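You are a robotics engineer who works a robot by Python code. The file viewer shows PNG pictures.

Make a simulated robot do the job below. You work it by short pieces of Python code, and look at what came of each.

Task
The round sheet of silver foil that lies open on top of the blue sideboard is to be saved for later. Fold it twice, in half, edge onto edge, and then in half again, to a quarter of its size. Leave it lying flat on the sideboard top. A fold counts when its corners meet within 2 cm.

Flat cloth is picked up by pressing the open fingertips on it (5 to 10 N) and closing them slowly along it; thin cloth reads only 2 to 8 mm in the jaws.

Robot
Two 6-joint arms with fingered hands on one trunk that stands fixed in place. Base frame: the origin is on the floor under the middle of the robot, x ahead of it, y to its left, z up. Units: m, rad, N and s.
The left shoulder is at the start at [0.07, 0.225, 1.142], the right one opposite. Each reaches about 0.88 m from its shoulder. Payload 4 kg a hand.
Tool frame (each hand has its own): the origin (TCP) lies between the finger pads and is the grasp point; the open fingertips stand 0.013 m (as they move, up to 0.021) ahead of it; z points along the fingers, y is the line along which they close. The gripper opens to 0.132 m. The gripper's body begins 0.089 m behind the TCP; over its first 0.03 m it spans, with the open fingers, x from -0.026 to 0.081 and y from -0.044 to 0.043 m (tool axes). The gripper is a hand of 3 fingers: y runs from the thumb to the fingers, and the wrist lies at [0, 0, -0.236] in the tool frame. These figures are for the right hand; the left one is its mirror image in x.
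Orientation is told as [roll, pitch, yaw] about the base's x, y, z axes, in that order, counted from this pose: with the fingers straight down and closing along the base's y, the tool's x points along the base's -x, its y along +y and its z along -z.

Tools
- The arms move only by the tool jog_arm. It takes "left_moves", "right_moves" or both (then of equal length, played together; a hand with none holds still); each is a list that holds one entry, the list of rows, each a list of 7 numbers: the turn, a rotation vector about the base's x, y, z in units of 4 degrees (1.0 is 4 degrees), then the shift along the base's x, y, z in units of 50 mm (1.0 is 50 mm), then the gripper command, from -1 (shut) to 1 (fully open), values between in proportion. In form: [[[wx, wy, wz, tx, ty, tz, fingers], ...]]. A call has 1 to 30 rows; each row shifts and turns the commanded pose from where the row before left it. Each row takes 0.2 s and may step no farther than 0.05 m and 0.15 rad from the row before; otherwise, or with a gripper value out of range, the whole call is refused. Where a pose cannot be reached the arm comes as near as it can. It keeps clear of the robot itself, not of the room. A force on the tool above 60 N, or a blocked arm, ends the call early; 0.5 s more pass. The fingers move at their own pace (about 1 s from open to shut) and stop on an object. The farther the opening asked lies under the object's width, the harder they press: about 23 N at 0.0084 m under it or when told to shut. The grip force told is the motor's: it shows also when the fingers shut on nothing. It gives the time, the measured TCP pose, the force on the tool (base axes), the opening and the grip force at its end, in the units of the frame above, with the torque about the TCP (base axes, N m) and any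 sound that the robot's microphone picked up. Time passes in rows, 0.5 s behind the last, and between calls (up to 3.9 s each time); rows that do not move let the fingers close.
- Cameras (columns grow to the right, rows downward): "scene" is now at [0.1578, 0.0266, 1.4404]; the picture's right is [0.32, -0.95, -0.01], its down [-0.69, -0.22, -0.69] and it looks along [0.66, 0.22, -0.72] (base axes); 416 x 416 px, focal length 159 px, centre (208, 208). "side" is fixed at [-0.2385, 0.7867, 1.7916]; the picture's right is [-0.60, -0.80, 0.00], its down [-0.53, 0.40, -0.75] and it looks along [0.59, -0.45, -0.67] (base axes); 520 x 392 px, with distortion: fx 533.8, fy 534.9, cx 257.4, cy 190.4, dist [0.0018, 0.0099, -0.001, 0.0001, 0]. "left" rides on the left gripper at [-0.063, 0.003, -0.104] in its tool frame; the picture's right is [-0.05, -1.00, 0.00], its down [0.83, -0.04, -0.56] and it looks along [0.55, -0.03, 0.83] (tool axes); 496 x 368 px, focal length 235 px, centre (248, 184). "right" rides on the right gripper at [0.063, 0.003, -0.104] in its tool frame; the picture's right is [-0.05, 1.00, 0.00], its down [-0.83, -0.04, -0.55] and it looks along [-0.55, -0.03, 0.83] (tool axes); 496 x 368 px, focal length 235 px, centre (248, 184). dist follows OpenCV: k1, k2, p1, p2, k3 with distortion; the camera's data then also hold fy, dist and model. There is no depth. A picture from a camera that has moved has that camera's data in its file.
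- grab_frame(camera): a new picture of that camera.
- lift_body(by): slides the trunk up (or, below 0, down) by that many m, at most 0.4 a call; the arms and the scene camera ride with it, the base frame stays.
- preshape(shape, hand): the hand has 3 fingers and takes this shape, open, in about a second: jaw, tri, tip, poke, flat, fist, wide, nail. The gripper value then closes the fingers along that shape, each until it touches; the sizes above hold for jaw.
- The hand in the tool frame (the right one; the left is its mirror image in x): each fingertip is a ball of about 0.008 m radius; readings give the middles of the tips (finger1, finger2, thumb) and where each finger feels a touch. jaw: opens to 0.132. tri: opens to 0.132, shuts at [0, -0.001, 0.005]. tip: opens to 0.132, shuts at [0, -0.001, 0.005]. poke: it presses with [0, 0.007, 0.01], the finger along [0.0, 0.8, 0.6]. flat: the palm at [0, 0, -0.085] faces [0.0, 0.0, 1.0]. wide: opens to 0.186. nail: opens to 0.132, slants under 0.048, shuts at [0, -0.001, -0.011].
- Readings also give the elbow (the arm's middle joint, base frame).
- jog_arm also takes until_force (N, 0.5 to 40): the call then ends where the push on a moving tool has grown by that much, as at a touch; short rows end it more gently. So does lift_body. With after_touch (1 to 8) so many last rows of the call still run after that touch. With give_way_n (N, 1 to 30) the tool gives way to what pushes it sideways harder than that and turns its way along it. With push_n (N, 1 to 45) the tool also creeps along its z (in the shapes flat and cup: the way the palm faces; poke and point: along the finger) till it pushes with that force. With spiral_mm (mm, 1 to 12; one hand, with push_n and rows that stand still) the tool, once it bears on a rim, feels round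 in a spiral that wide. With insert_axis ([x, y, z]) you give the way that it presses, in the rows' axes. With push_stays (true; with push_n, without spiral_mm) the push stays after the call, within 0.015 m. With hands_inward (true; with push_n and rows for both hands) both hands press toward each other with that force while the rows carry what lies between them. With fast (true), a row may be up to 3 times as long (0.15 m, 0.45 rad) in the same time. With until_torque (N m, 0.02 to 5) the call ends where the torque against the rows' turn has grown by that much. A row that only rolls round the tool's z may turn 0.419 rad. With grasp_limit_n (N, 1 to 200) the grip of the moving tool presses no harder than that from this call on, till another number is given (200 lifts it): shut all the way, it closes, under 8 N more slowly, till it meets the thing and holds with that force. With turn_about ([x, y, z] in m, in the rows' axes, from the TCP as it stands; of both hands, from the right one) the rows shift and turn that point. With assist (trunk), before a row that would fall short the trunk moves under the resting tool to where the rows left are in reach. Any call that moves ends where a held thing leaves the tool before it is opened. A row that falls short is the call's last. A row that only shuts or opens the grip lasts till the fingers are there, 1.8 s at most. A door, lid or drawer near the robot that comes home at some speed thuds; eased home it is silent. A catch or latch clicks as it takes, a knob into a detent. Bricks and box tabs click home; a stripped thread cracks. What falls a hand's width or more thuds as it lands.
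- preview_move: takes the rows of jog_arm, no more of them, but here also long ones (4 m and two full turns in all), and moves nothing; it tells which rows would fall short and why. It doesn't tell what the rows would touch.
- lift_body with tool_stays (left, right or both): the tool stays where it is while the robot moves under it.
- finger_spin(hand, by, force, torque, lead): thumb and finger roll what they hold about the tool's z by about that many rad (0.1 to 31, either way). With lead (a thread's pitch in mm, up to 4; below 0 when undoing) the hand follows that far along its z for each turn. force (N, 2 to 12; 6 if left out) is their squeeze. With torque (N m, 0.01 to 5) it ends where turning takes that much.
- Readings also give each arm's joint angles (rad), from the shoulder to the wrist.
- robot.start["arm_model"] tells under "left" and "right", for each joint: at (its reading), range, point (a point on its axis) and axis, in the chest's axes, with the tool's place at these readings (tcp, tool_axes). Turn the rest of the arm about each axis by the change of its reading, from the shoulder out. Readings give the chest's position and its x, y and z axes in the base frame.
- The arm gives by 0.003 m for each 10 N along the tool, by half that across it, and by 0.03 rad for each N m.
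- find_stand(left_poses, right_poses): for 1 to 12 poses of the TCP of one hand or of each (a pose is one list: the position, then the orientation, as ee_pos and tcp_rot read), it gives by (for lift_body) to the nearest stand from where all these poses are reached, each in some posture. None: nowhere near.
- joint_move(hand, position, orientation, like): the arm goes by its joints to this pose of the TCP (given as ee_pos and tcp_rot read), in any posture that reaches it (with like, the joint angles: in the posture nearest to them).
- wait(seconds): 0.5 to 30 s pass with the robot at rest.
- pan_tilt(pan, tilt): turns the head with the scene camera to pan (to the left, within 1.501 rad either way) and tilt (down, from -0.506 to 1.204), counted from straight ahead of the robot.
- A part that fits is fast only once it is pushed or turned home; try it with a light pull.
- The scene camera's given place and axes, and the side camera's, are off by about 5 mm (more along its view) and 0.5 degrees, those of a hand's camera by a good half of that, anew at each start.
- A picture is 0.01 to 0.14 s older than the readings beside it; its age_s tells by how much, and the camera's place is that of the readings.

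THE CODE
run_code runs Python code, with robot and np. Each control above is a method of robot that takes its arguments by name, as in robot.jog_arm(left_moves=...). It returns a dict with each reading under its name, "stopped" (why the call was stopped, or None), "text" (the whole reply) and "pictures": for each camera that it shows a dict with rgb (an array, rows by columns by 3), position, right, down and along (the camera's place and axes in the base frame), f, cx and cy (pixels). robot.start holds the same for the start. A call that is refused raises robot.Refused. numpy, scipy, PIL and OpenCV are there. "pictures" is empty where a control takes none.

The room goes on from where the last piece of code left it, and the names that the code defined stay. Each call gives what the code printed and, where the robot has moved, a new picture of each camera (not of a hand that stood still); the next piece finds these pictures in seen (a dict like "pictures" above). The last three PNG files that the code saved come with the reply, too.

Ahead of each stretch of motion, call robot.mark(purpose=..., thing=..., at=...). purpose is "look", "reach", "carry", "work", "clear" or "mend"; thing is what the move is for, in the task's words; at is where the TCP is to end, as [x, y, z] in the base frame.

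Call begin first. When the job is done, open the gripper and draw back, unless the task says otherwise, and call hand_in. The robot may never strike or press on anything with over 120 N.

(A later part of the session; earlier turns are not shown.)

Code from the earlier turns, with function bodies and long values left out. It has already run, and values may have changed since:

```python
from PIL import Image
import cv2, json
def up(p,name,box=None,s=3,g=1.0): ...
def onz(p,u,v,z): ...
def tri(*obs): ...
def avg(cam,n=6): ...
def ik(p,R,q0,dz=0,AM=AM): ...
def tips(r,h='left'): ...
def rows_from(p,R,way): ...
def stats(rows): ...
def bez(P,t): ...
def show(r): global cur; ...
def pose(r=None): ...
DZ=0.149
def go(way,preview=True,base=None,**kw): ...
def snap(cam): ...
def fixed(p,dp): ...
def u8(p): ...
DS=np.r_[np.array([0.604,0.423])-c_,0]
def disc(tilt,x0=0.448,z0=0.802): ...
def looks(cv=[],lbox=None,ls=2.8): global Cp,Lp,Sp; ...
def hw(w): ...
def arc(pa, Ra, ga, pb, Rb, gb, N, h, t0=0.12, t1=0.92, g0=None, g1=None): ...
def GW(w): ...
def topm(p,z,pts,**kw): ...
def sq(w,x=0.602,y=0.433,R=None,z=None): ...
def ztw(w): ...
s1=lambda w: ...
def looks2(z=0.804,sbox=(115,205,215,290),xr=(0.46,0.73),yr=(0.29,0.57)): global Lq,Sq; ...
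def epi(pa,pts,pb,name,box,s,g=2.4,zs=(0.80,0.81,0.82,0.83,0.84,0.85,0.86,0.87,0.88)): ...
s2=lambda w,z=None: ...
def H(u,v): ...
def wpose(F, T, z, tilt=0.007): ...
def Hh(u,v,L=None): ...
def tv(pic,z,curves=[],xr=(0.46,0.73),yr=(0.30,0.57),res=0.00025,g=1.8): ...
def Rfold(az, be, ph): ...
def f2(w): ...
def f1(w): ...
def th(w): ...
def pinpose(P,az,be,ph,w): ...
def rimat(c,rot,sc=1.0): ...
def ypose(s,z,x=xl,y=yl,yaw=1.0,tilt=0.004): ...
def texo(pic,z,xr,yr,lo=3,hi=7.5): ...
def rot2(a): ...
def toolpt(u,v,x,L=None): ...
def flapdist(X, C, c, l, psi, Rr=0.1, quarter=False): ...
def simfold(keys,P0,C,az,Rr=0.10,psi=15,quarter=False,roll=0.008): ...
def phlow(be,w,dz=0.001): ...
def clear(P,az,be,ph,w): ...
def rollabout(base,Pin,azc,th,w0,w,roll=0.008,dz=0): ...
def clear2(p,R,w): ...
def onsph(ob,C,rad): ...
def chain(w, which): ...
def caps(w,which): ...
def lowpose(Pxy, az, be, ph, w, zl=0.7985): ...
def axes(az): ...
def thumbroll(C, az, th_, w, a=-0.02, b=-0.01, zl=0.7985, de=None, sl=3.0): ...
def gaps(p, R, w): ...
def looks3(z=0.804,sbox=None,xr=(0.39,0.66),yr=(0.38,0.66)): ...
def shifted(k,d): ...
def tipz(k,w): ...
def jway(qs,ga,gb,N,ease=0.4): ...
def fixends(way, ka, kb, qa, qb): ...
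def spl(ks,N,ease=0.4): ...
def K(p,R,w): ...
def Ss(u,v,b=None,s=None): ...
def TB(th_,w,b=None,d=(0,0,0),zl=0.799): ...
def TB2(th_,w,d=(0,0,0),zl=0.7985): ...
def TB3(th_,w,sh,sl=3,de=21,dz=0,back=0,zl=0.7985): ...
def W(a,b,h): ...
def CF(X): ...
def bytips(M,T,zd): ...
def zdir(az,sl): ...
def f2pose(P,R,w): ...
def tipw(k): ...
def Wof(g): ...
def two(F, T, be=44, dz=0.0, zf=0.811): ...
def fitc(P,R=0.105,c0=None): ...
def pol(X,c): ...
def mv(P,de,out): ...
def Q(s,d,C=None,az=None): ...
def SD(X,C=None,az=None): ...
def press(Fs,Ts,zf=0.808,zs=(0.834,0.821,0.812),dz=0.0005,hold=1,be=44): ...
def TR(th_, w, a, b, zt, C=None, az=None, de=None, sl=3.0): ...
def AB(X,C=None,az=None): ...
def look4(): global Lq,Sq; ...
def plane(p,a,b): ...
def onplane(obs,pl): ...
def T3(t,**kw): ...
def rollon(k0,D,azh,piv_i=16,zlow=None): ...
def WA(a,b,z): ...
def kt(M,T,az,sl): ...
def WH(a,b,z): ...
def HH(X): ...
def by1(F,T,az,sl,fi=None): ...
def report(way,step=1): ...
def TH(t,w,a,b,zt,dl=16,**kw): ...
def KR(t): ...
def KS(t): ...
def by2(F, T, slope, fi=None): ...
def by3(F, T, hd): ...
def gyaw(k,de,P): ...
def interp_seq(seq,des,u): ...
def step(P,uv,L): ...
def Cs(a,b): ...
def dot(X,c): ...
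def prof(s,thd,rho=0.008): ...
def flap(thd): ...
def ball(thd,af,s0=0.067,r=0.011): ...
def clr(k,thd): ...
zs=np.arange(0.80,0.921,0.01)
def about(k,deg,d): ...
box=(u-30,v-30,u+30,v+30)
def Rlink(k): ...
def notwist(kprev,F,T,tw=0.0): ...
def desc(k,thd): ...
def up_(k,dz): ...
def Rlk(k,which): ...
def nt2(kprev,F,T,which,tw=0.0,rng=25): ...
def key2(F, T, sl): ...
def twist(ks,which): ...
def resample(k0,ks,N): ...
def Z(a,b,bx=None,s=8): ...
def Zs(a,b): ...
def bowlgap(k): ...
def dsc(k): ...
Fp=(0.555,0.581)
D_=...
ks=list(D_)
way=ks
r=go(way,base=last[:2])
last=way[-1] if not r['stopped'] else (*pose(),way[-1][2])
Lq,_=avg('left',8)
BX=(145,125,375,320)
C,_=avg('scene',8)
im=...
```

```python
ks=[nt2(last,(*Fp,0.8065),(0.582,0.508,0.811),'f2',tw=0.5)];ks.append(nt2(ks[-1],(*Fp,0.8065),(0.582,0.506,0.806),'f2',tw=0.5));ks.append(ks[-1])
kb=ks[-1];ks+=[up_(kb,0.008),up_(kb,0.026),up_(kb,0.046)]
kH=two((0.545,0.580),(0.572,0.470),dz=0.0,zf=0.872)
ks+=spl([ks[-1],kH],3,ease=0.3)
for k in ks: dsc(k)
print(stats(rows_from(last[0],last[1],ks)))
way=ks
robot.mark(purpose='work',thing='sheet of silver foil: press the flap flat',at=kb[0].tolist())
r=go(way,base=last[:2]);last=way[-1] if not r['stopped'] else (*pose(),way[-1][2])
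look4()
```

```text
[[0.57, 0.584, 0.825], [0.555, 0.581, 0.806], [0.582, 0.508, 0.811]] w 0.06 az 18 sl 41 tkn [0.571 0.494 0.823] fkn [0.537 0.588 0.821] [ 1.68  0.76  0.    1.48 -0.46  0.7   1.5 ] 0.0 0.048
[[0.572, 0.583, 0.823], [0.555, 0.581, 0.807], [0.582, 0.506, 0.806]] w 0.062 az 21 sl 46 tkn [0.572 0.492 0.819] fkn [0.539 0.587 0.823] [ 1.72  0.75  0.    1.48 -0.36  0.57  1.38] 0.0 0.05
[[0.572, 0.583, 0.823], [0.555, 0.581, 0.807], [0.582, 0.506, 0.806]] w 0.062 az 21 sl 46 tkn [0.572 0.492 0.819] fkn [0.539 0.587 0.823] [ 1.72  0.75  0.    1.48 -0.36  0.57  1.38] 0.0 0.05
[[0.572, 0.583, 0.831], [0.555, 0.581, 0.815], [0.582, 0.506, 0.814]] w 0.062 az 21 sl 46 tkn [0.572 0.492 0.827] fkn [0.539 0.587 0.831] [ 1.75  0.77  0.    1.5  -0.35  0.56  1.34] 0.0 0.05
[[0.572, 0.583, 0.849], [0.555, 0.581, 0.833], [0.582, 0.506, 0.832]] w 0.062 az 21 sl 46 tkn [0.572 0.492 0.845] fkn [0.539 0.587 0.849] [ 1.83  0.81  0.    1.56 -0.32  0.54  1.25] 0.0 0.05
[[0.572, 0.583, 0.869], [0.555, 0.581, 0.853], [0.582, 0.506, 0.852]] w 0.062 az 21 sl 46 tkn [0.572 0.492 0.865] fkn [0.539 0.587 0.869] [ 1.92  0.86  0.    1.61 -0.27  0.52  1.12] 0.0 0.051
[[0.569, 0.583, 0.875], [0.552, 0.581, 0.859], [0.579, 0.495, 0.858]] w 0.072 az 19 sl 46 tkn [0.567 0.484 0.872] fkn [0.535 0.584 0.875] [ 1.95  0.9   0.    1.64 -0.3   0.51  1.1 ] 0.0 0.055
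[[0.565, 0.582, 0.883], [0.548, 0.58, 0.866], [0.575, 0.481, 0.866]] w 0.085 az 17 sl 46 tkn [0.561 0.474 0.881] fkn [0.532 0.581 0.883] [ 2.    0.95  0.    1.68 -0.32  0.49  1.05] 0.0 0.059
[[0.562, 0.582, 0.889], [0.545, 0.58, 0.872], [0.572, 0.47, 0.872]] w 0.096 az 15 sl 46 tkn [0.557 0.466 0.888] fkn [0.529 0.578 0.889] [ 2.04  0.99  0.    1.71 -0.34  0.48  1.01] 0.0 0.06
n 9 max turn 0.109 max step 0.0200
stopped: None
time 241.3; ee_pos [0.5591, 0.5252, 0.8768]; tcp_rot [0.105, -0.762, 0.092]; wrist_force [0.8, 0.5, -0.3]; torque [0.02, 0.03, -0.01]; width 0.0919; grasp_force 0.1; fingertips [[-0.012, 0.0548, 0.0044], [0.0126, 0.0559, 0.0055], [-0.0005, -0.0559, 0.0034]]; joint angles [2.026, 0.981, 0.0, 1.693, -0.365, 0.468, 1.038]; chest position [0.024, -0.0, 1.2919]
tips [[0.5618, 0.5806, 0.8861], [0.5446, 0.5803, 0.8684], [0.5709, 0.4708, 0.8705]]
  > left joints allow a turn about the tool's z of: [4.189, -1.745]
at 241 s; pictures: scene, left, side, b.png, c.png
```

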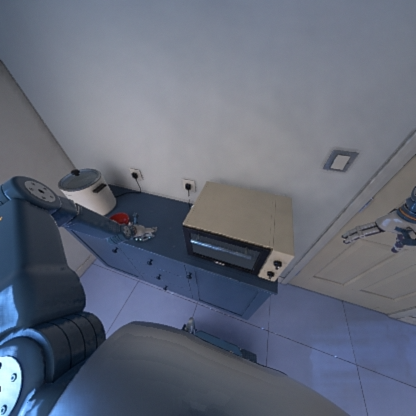

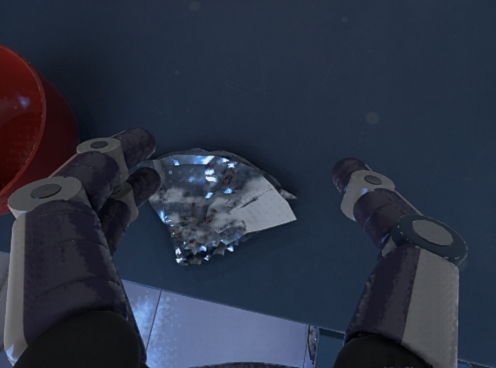

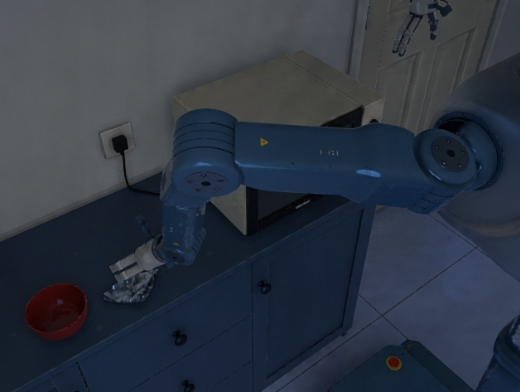

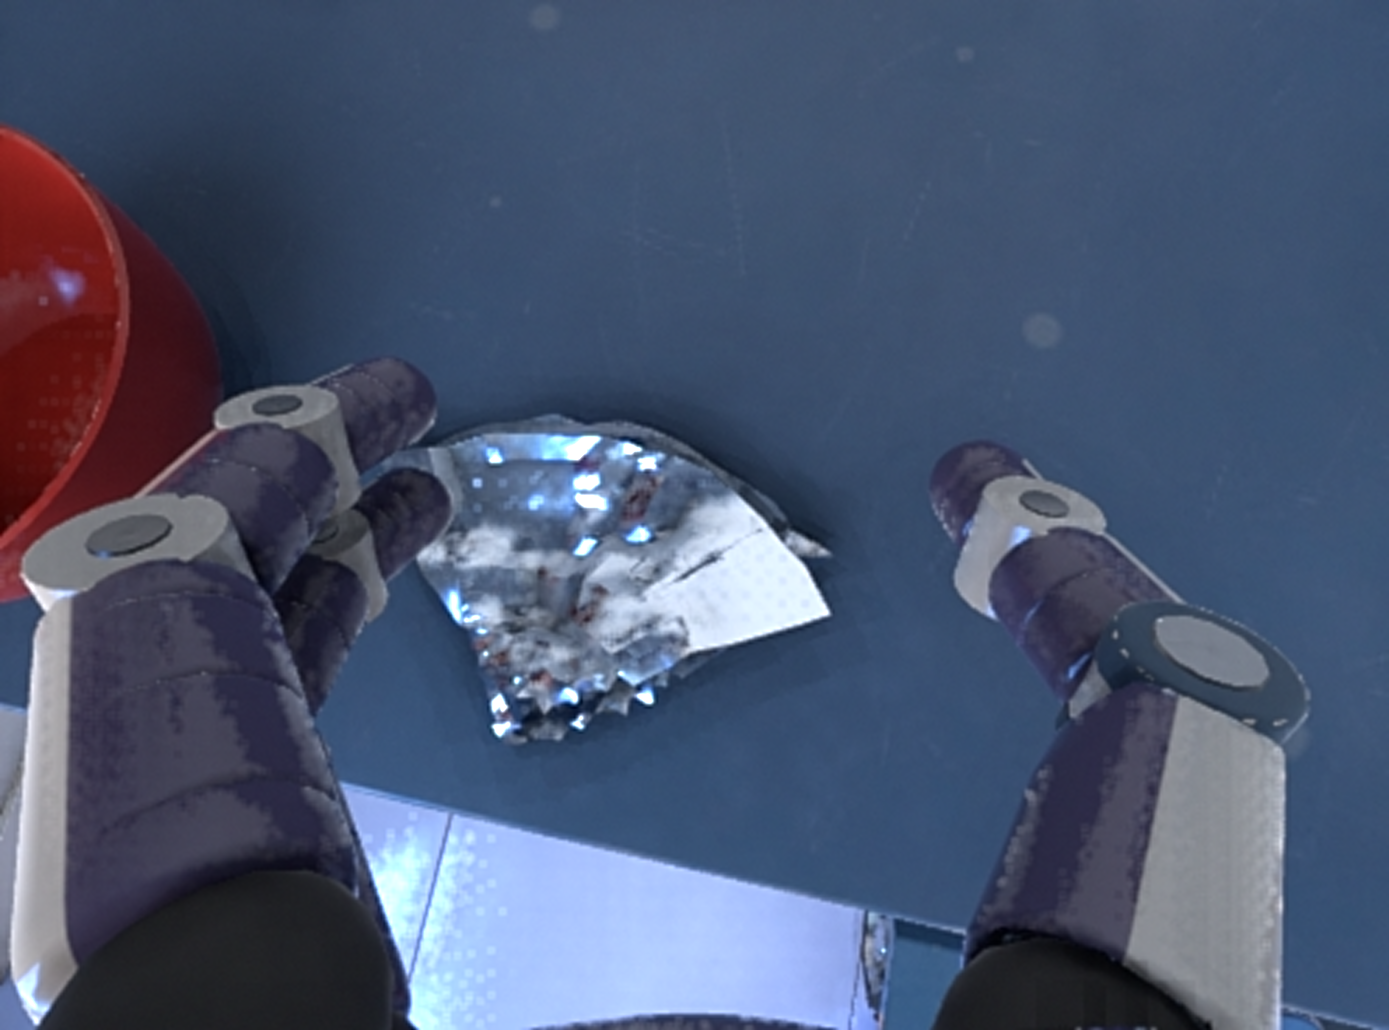

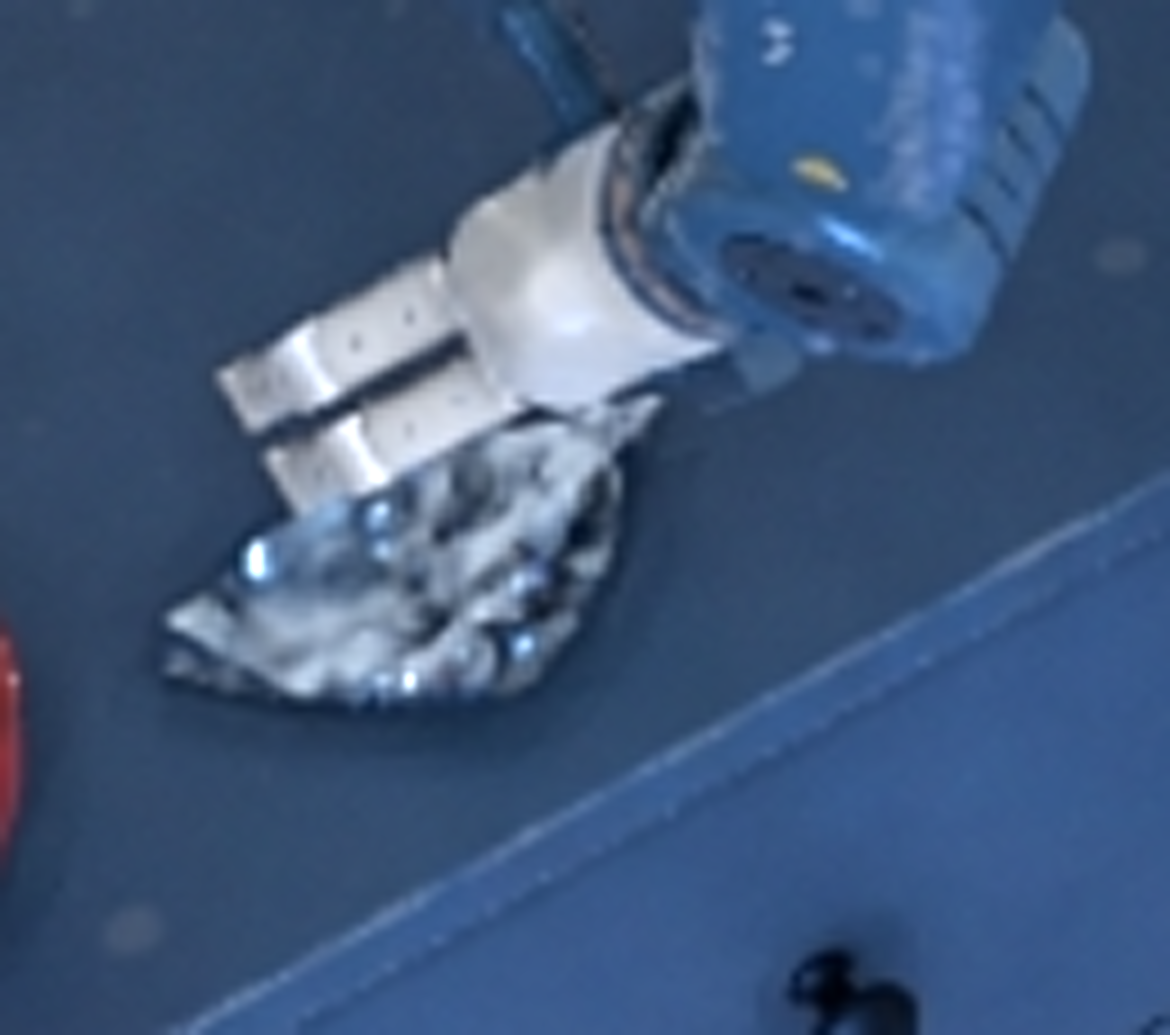

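```python
Lq,_=avg('left',8);Sq,_=avg('side',10);Sq=fixed(Sq,DS)
print(Lq['position'])
BX=(125,135,310,280);up(Lq,'b.png',box=BX,s=7,g=1.8)
SX=(98,258,168,312)
def Zs(a,b): return (Sq,(a+.5)/18+SX[0]-.5,(b+.5)/18+SX[1]-.5)
pts=[Hh(*uv)[1:] for uv in [(831,615),(831,553),(503,742),(563,740),(418,560),(555,415)]]
epi(Lq,pts,Sq,'c.png',SX,18,zs=zs[:6])
C,_=avg('scene',8);epi(Lq,pts,C,'d.png',box,16,g=1.6,zs=zs[:6])
X,e=tri(Hh(831,615),Ss(661,398));print('far',X.round(4),np.round(e,4))
for nm,uv in [('far',(831,615)),('near',(831,553)),('apex',(503,742)),('cr',(418,560)),('brim',(555,415)),('rim',(555,434)),('rim',(720,477))]:
    print(nm,uv,[onz(*Hh(*uv),z).round(4).tolist() for z in (0.808,0.82,0.835)])
```

```text
[0.5332 0.5142 0.9969]
far [0.5429 0.4896 0.8358] [0.0002 0.0002]
far (831, 615) [[0.5445, 0.4852, 0.808], [0.5438, 0.487, 0.82], [0.5429, 0.4893, 0.835]]
near (831, 553) [[0.5618, 0.4881, 0.808], [0.56, 0.4897, 0.82], [0.5577, 0.4918, 0.835]]
apex (503, 742) [[0.492, 0.5682, 0.808], [0.4946, 0.5648, 0.82], [0.4979, 0.5605, 0.835]]
cr (418, 560) [[0.5363, 0.6057, 0.808], [0.5361, 0.5999, 0.82], [0.5359, 0.5926, 0.835]]
brim (555, 415) [[0.5871, 0.5764, 0.808], [0.5837, 0.5724, 0.82], [0.5794, 0.5675, 0.835]]
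rim (555, 434) [[0.5813, 0.5749, 0.808], [0.5783, 0.5711, 0.82], [0.5744, 0.5663, 0.835]]
rim (720, 477) [[0.5777, 0.5236, 0.808], [0.5749, 0.523, 0.82], [0.5714, 0.5223, 0.835]]
at 241 s; pictures: b.png, c.png, d.png
```

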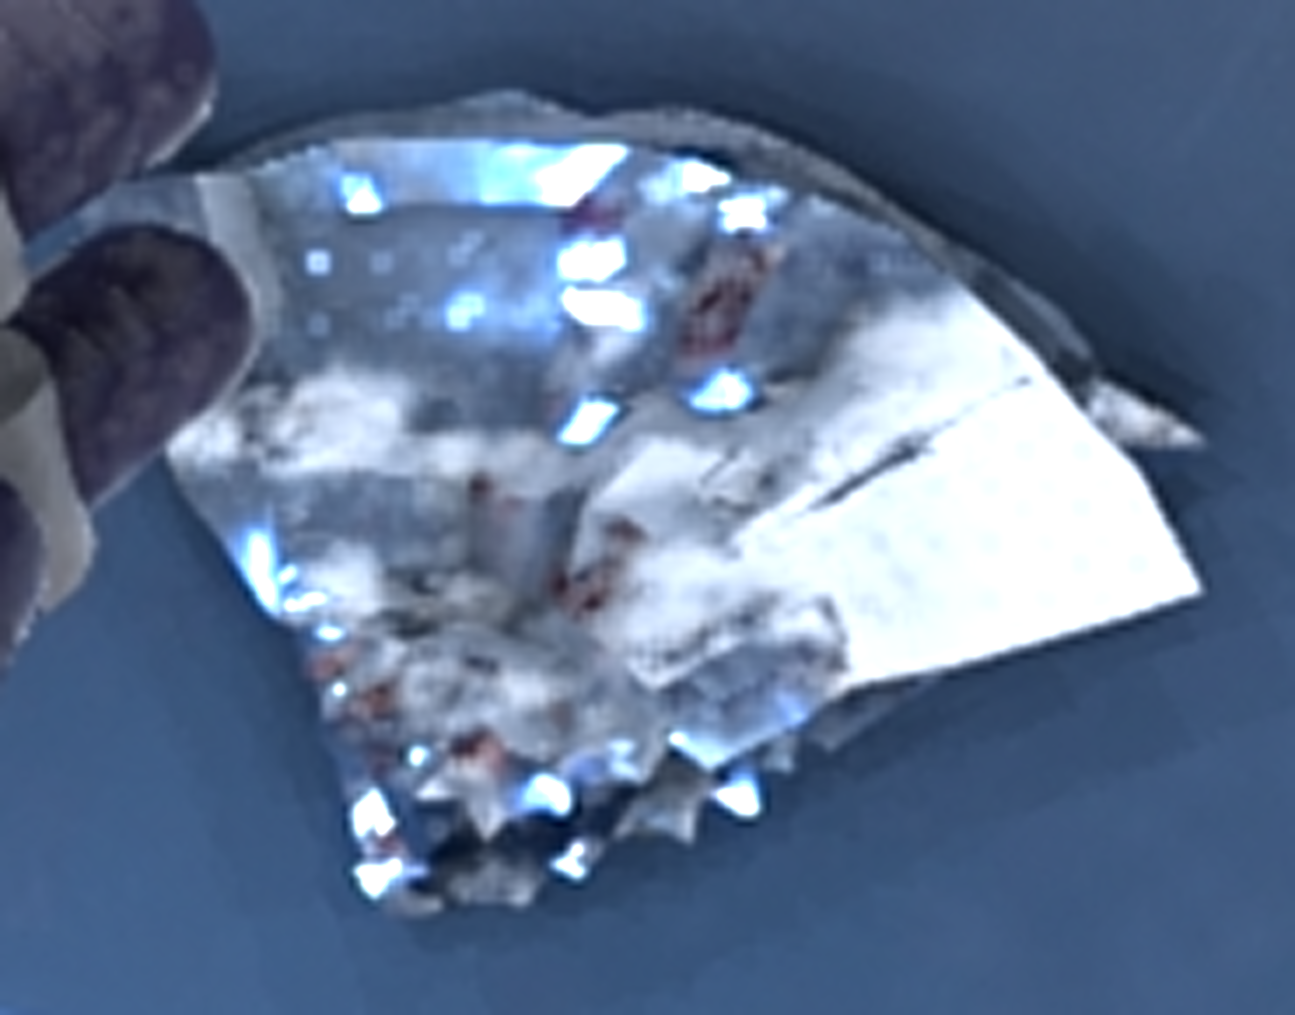

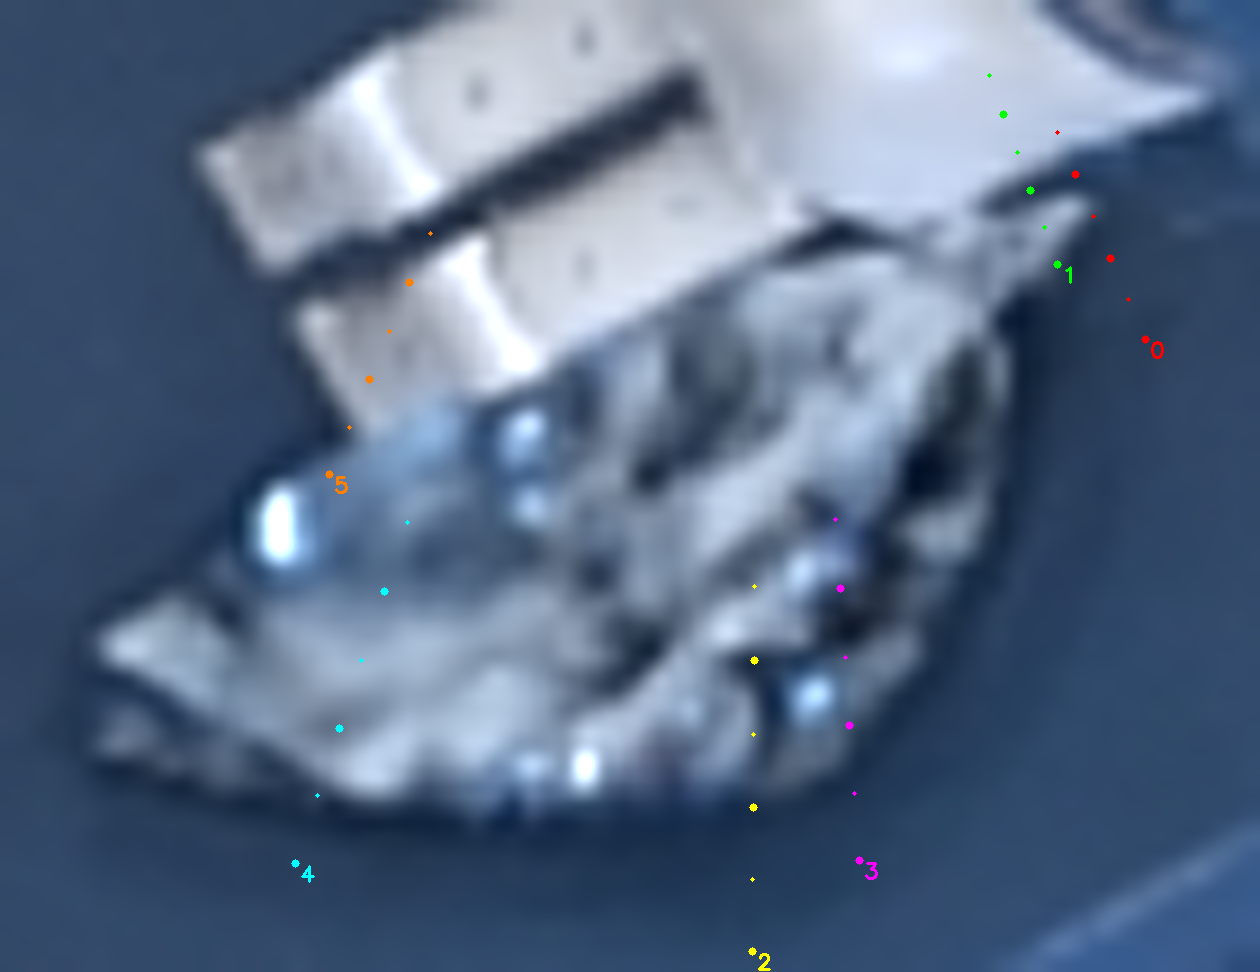

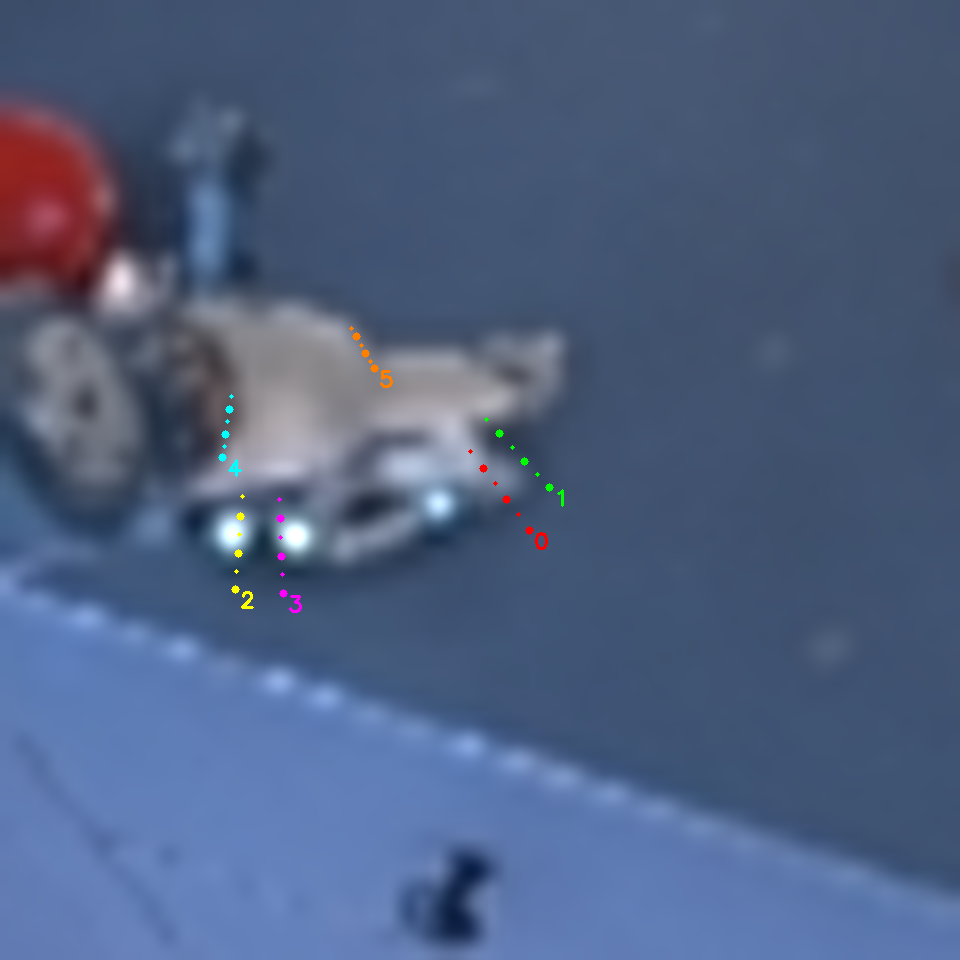

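```python
for uv in [(780,795),(915,655),(985,535),(1008,420),(1005,345),(990,320),(100,645),(95,745),(240,775),(360,795),(480,805),(650,790)]:
    print(uv,[onz(*Zs(*uv),z).round(4).tolist() for z in (0.806,0.815,0.825)])
for uv in [(350,560),(420,540),(480,505),(520,488),(530,465)]:
    print('C',uv,[onz(*Cs(*uv),z).round(4).tolist() for z in (0.806,0.815,0.825)])
def Z7(a,b): return Z(a,b,BX,7)
for uv in [(530,905),(690,840),(755,812),(830,750),(935,680),(1130,447),(1205,443),(1095,380),(850,688),(715,765)]:
    print('H',uv,[onz(*Z7(*uv),z).round(4).tolist() for z in (0.806,0.815,0.825,0.835)])
up(Sq,'c.png',box=(130,258,170,300),s=26,g=3.0)
up(Lq,'b.png',box=(235,170,310,250),s=14,g=1.25)
up(C,'d.png',box=(box[0]+10,box[1]+18,box[0]+42,box[1]+42),s=32,g=2.0)
```

```text
(780, 795) [[0.5065, 0.5582, 0.806], [0.4998, 0.5603, 0.815], [0.4923, 0.5627, 0.825]]
(915, 655) [[0.5154, 0.5344, 0.806], [0.5086, 0.5367, 0.815], [0.5011, 0.5393, 0.825]]
(985, 535) [[0.5268, 0.5181, 0.806], [0.5199, 0.5206, 0.815], [0.5122, 0.5233, 0.825]]
(1008, 420) [[0.5414, 0.5067, 0.806], [0.5344, 0.5093, 0.815], [0.5265, 0.5121, 0.825]]
(1005, 345) [[0.5525, 0.501, 0.806], [0.5454, 0.5036, 0.815], [0.5374, 0.5065, 0.825]]
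(990, 320) [[0.5574, 0.5005, 0.806], [0.5502, 0.5032, 0.815], [0.5422, 0.5061, 0.825]]
(100, 645) [[0.5792, 0.6158, 0.806], [0.5718, 0.6174, 0.815], [0.5636, 0.6191, 0.825]]
(95, 745) [[0.5653, 0.623, 0.806], [0.558, 0.6245, 0.815], [0.5499, 0.6262, 0.825]]
(240, 775) [[0.5501, 0.6105, 0.806], [0.5429, 0.6122, 0.815], [0.535, 0.614, 0.825]]
(360, 795) [[0.5382, 0.5999, 0.806], [0.5312, 0.6017, 0.815], [0.5234, 0.6036, 0.825]]
(480, 805) [[0.5278, 0.5887, 0.806], [0.5209, 0.5905, 0.815], [0.5132, 0.5926, 0.825]]
(650, 790) [[0.517, 0.5708, 0.806], [0.5102, 0.5728, 0.815], [0.5026, 0.575, 0.825]]
C (350, 560) [[0.5128, 0.5393, 0.806], [0.5087, 0.5334, 0.815], [0.5042, 0.5269, 0.825]]
C (420, 540) [[0.5279, 0.5202, 0.806], [0.5236, 0.5145, 0.815], [0.5189, 0.5082, 0.825]]
C (480, 505) [[0.5476, 0.5078, 0.806], [0.5431, 0.5023, 0.815], [0.5382, 0.4962, 0.825]]
C (520, 488) [[0.5586, 0.4979, 0.806], [0.554, 0.4925, 0.815], [0.5489, 0.4865, 0.825]]
C (530, 465) [[0.5685, 0.4999, 0.806], [0.5638, 0.4944, 0.815], [0.5586, 0.4884, 0.825]]
H (530, 905) [[0.4956, 0.5526, 0.806], [0.4974, 0.5508, 0.815], [0.4993, 0.5488, 0.825], [0.5013, 0.5468, 0.835]]
H (690, 840) [[0.5061, 0.5365, 0.806], [0.5074, 0.5355, 0.815], [0.5088, 0.5343, 0.825], [0.5102, 0.5331, 0.835]]
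H (755, 812) [[0.5106, 0.53, 0.806], [0.5117, 0.5292, 0.815], [0.5128, 0.5284, 0.825], [0.514, 0.5276, 0.835]]
H (830, 750) [[0.519, 0.5231, 0.806], [0.5196, 0.5227, 0.815], [0.5204, 0.5222, 0.825], [0.5211, 0.5217, 0.835]]
H (935, 680) [[0.529, 0.5129, 0.806], [0.5292, 0.513, 0.815], [0.5294, 0.5131, 0.825], [0.5296, 0.5131, 0.835]]
H (1130, 447) [[0.5595, 0.4959, 0.806], [0.5582, 0.4968, 0.815], [0.5569, 0.4977, 0.825], [0.5555, 0.4987, 0.835]]
H (1205, 443) [[0.5616, 0.4875, 0.806], [0.5603, 0.4888, 0.815], [0.5588, 0.4902, 0.825], [0.5573, 0.4916, 0.835]]
H (1095, 380) [[0.5664, 0.5012, 0.806], [0.5649, 0.5019, 0.815], [0.5631, 0.5025, 0.825], [0.5614, 0.5032, 0.835]]
H (850, 688) [[0.5261, 0.5222, 0.806], [0.5265, 0.5219, 0.815], [0.5268, 0.5214, 0.825], [0.5272, 0.521, 0.835]]
H (715, 765) [[0.5147, 0.5355, 0.806], [0.5156, 0.5345, 0.815], [0.5165, 0.5334, 0.825], [0.5175, 0.5323, 0.835]]
at 241 s; pictures: c.png, b.png, d.png
```

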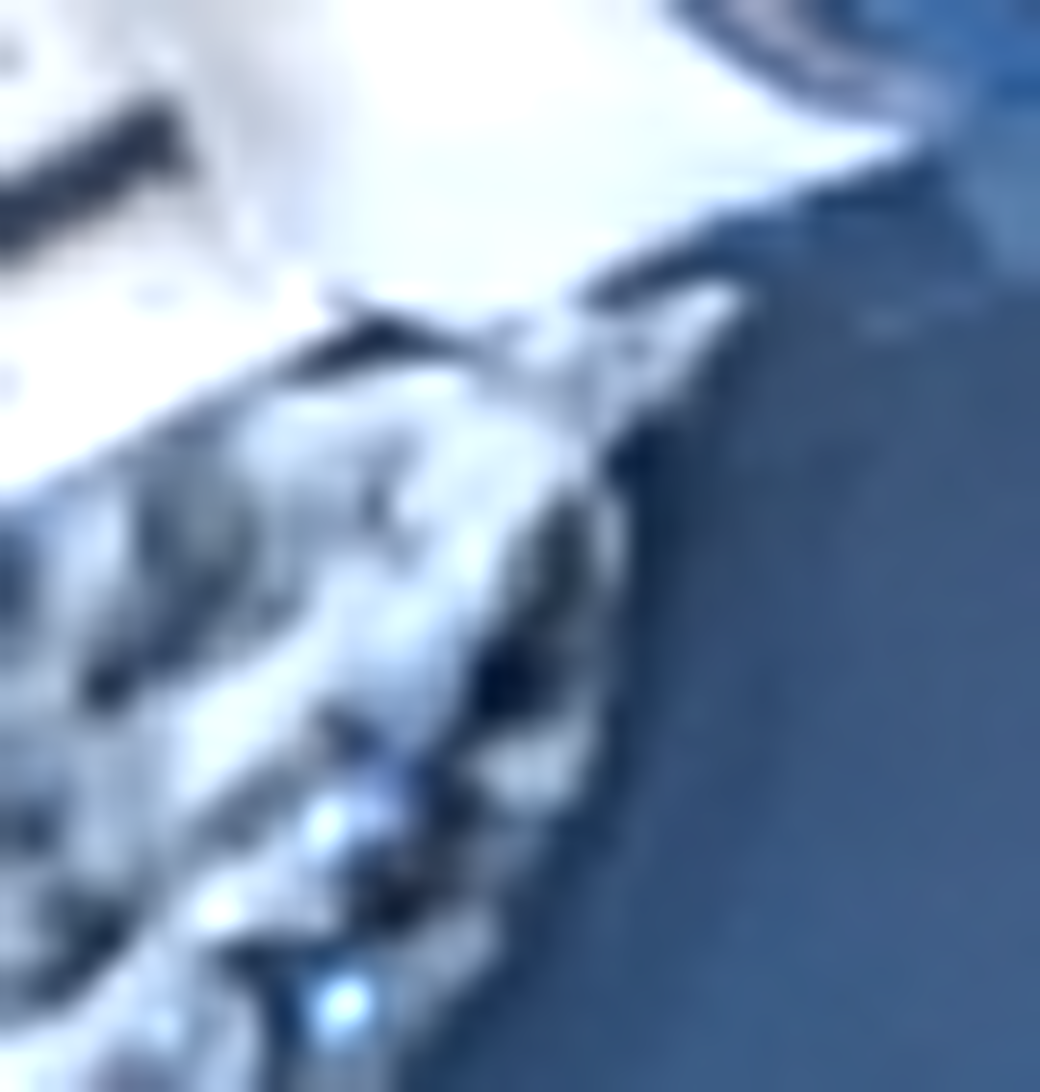

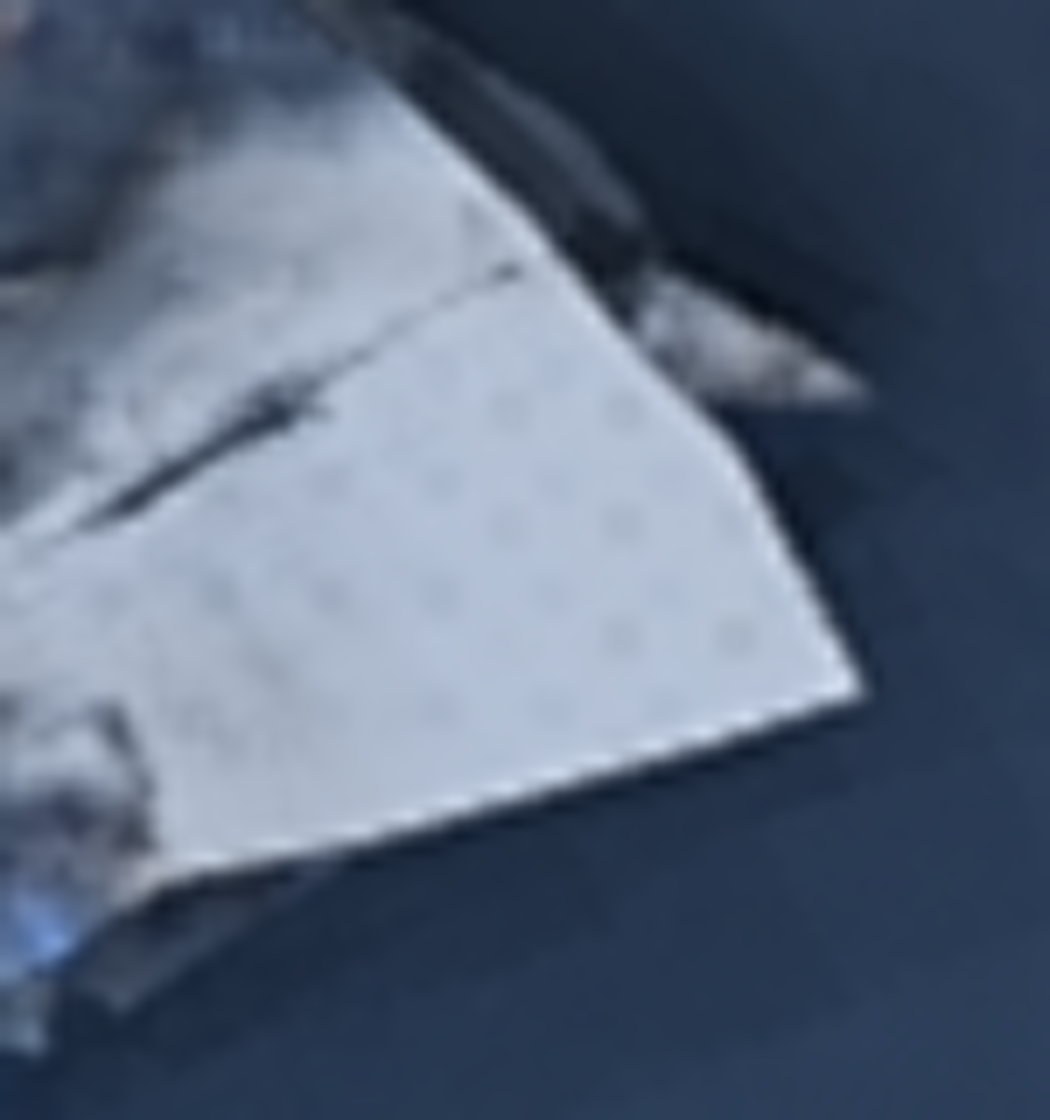

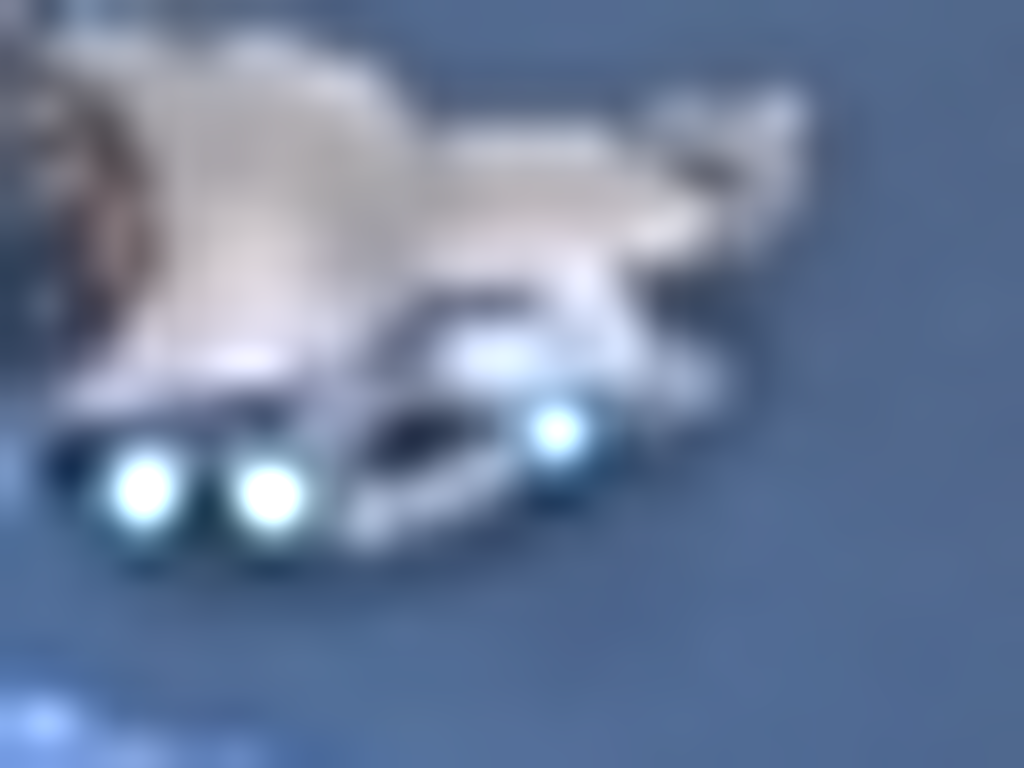

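```python
Fq=(0.512,0.563)
ka=key2((*Fq,0.858),(0.547,0.508,0.860),44)
kmid=key2((0.524,0.570,0.868),(0.556,0.494,0.870),44)
ks=spl([last,kmid,ka],4,ease=0.2)
for zf,T_ in ((0.840,(0.547,0.508,0.848)),(0.824,(0.547,0.508,0.839)),(0.812,(0.550,0.507,0.830)),(0.806,(0.554,0.505,0.821)),(0.806,(0.556,0.504,0.813)),(0.8065,(0.556,0.503,0.807))):
    ks.append(key2((*Fq,zf),T_,44))
ks.append(ks[-1])
for k in ks: dsc(k)
print(twist(ks[5:],'f2'),stats(rows_from(last[0],last[1],ks)))
way=ks
robot.mark(purpose='work',thing='sheet of silver foil: press the tip and the ends flat',at=way[-1][0].tolist())
r=go(way,base=last[:2]);last=way[-1] if not r['stopped'] else (*pose(),way[-1][2])
look4()
```

```text
[[0.55, 0.578, 0.888], [0.534, 0.576, 0.871], [0.564, 0.482, 0.872]] w 0.081 az 18 sl 45 tkn [0.551 0.473 0.887] fkn [0.517 0.577 0.887] [ 2.04  1.    0.    1.74 -0.26  0.55  0.96] 0.0 0.063
[[0.54, 0.573, 0.885], [0.523, 0.57, 0.868], [0.556, 0.495, 0.87]] w 0.064 az 23 sl 44 tkn [0.545 0.481 0.883] fkn [0.506 0.574 0.883] [ 2.03  1.    0.    1.78 -0.19  0.63  0.96] 0.0 0.067
[[0.532, 0.571, 0.88], [0.516, 0.566, 0.863], [0.55, 0.502, 0.865]] w 0.055 az 28 sl 44 tkn [0.543 0.486 0.877] fkn [0.499 0.572 0.878] [ 2.    0.95  0.    1.79 -0.1   0.7   0.98] 0.0 0.069
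[[0.528, 0.569, 0.875], [0.512, 0.563, 0.858], [0.547, 0.508, 0.86]] w 0.047 az 32 sl 44 tkn [0.541 0.491 0.871] fkn [0.494 0.568 0.873] [ 1.96  0.89  0.    1.79 -0.01  0.74  1.01] 0.0 0.072
[[0.527, 0.57, 0.857], [0.512, 0.563, 0.84], [0.547, 0.508, 0.848]] w 0.048 az 27 sl 44 tkn [0.54  0.492 0.86 ] fkn [0.494 0.569 0.854] [ 1.91  0.91  0.    1.74 -0.17  0.71  1.21] 0.0 0.068
[[0.526, 0.572, 0.841], [0.512, 0.563, 0.824], [0.547, 0.508, 0.839]] w 0.049 az 21 sl 44 tkn [0.54  0.493 0.853] fkn [0.493 0.57  0.836] [ 1.86  0.92  0.    1.69 -0.36  0.67  1.44] 0.0 0.066
[[0.526, 0.573, 0.829], [0.512, 0.563, 0.812], [0.55, 0.507, 0.83]] w 0.052 az 21 sl 44 tkn [0.543 0.493 0.844] fkn [0.493 0.57  0.824] [ 1.81  0.88  0.    1.65 -0.38  0.69  1.56] 0.0 0.066
[[0.526, 0.572, 0.823], [0.512, 0.563, 0.806], [0.554, 0.505, 0.821]] w 0.055 az 25 sl 44 tkn [0.547 0.49  0.835] fkn [0.493 0.568 0.819] [ 1.76  0.81  0.    1.65 -0.25  0.72  1.53] 0.0 0.067
[[0.527, 0.571, 0.823], [0.512, 0.563, 0.806], [0.556, 0.504, 0.813]] w 0.056 az 33 sl 44 tkn [0.55  0.487 0.826] fkn [0.493 0.566 0.82 ] [ 1.74  0.72  0.    1.65 -0.06  0.76  1.39] 0.0 0.07
[[0.528, 0.57, 0.824], [0.512, 0.563, 0.806], [0.556, 0.503, 0.807]] w 0.056 az 37 sl 44 tkn [0.55  0.486 0.819] fkn [0.494 0.565 0.822] [1.73 0.67 0.   1.64 0.06 0.77 1.29] 0.0 0.072
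[[0.528, 0.57, 0.824], [0.512, 0.563, 0.806], [0.556, 0.503, 0.807]] w 0.056 az 37 sl 44 tkn [0.55  0.486 0.819] fkn [0.494 0.565 0.822] [1.73 0.67 0.   1.64 0.06 0.77 1.29] 0.0 0.072
[2.6 5.5 6.7 6.4 6.4] n 11 max turn 0.113 max step 0.0151
stopped: None
time 243.9; ee_pos [0.5366, 0.5305, 0.8187]; tcp_rot [0.158, -0.796, 0.414]; wrist_force [1.9, -2.1, 12.1]; torque [0.1, 0.04, 0.03]; width 0.0549; grasp_force 0.0; fingertips [[-0.0117, 0.0361, 0.0049], [0.0113, 0.0354, 0.0052], [-0.0001, -0.0355, 0.0039]]; joint angles [1.726, 0.668, 0.0, 1.635, 0.051, 0.766, 1.3]; chest position [0.0233, -0.0023, 1.2917]
tips [[0.5289, 0.5669, 0.8276], [0.5147, 0.5599, 0.8109], [0.5567, 0.5017, 0.8122]]
  > left_touch: [-, [0.0159, 0.036, 0.0152], [0.005, -0.0414, 0.014]]
  > left joints allow a turn about the tool's z of: [4.189, -1.571]
at 244 s; pictures: scene, left, side, b.png, c.png
```

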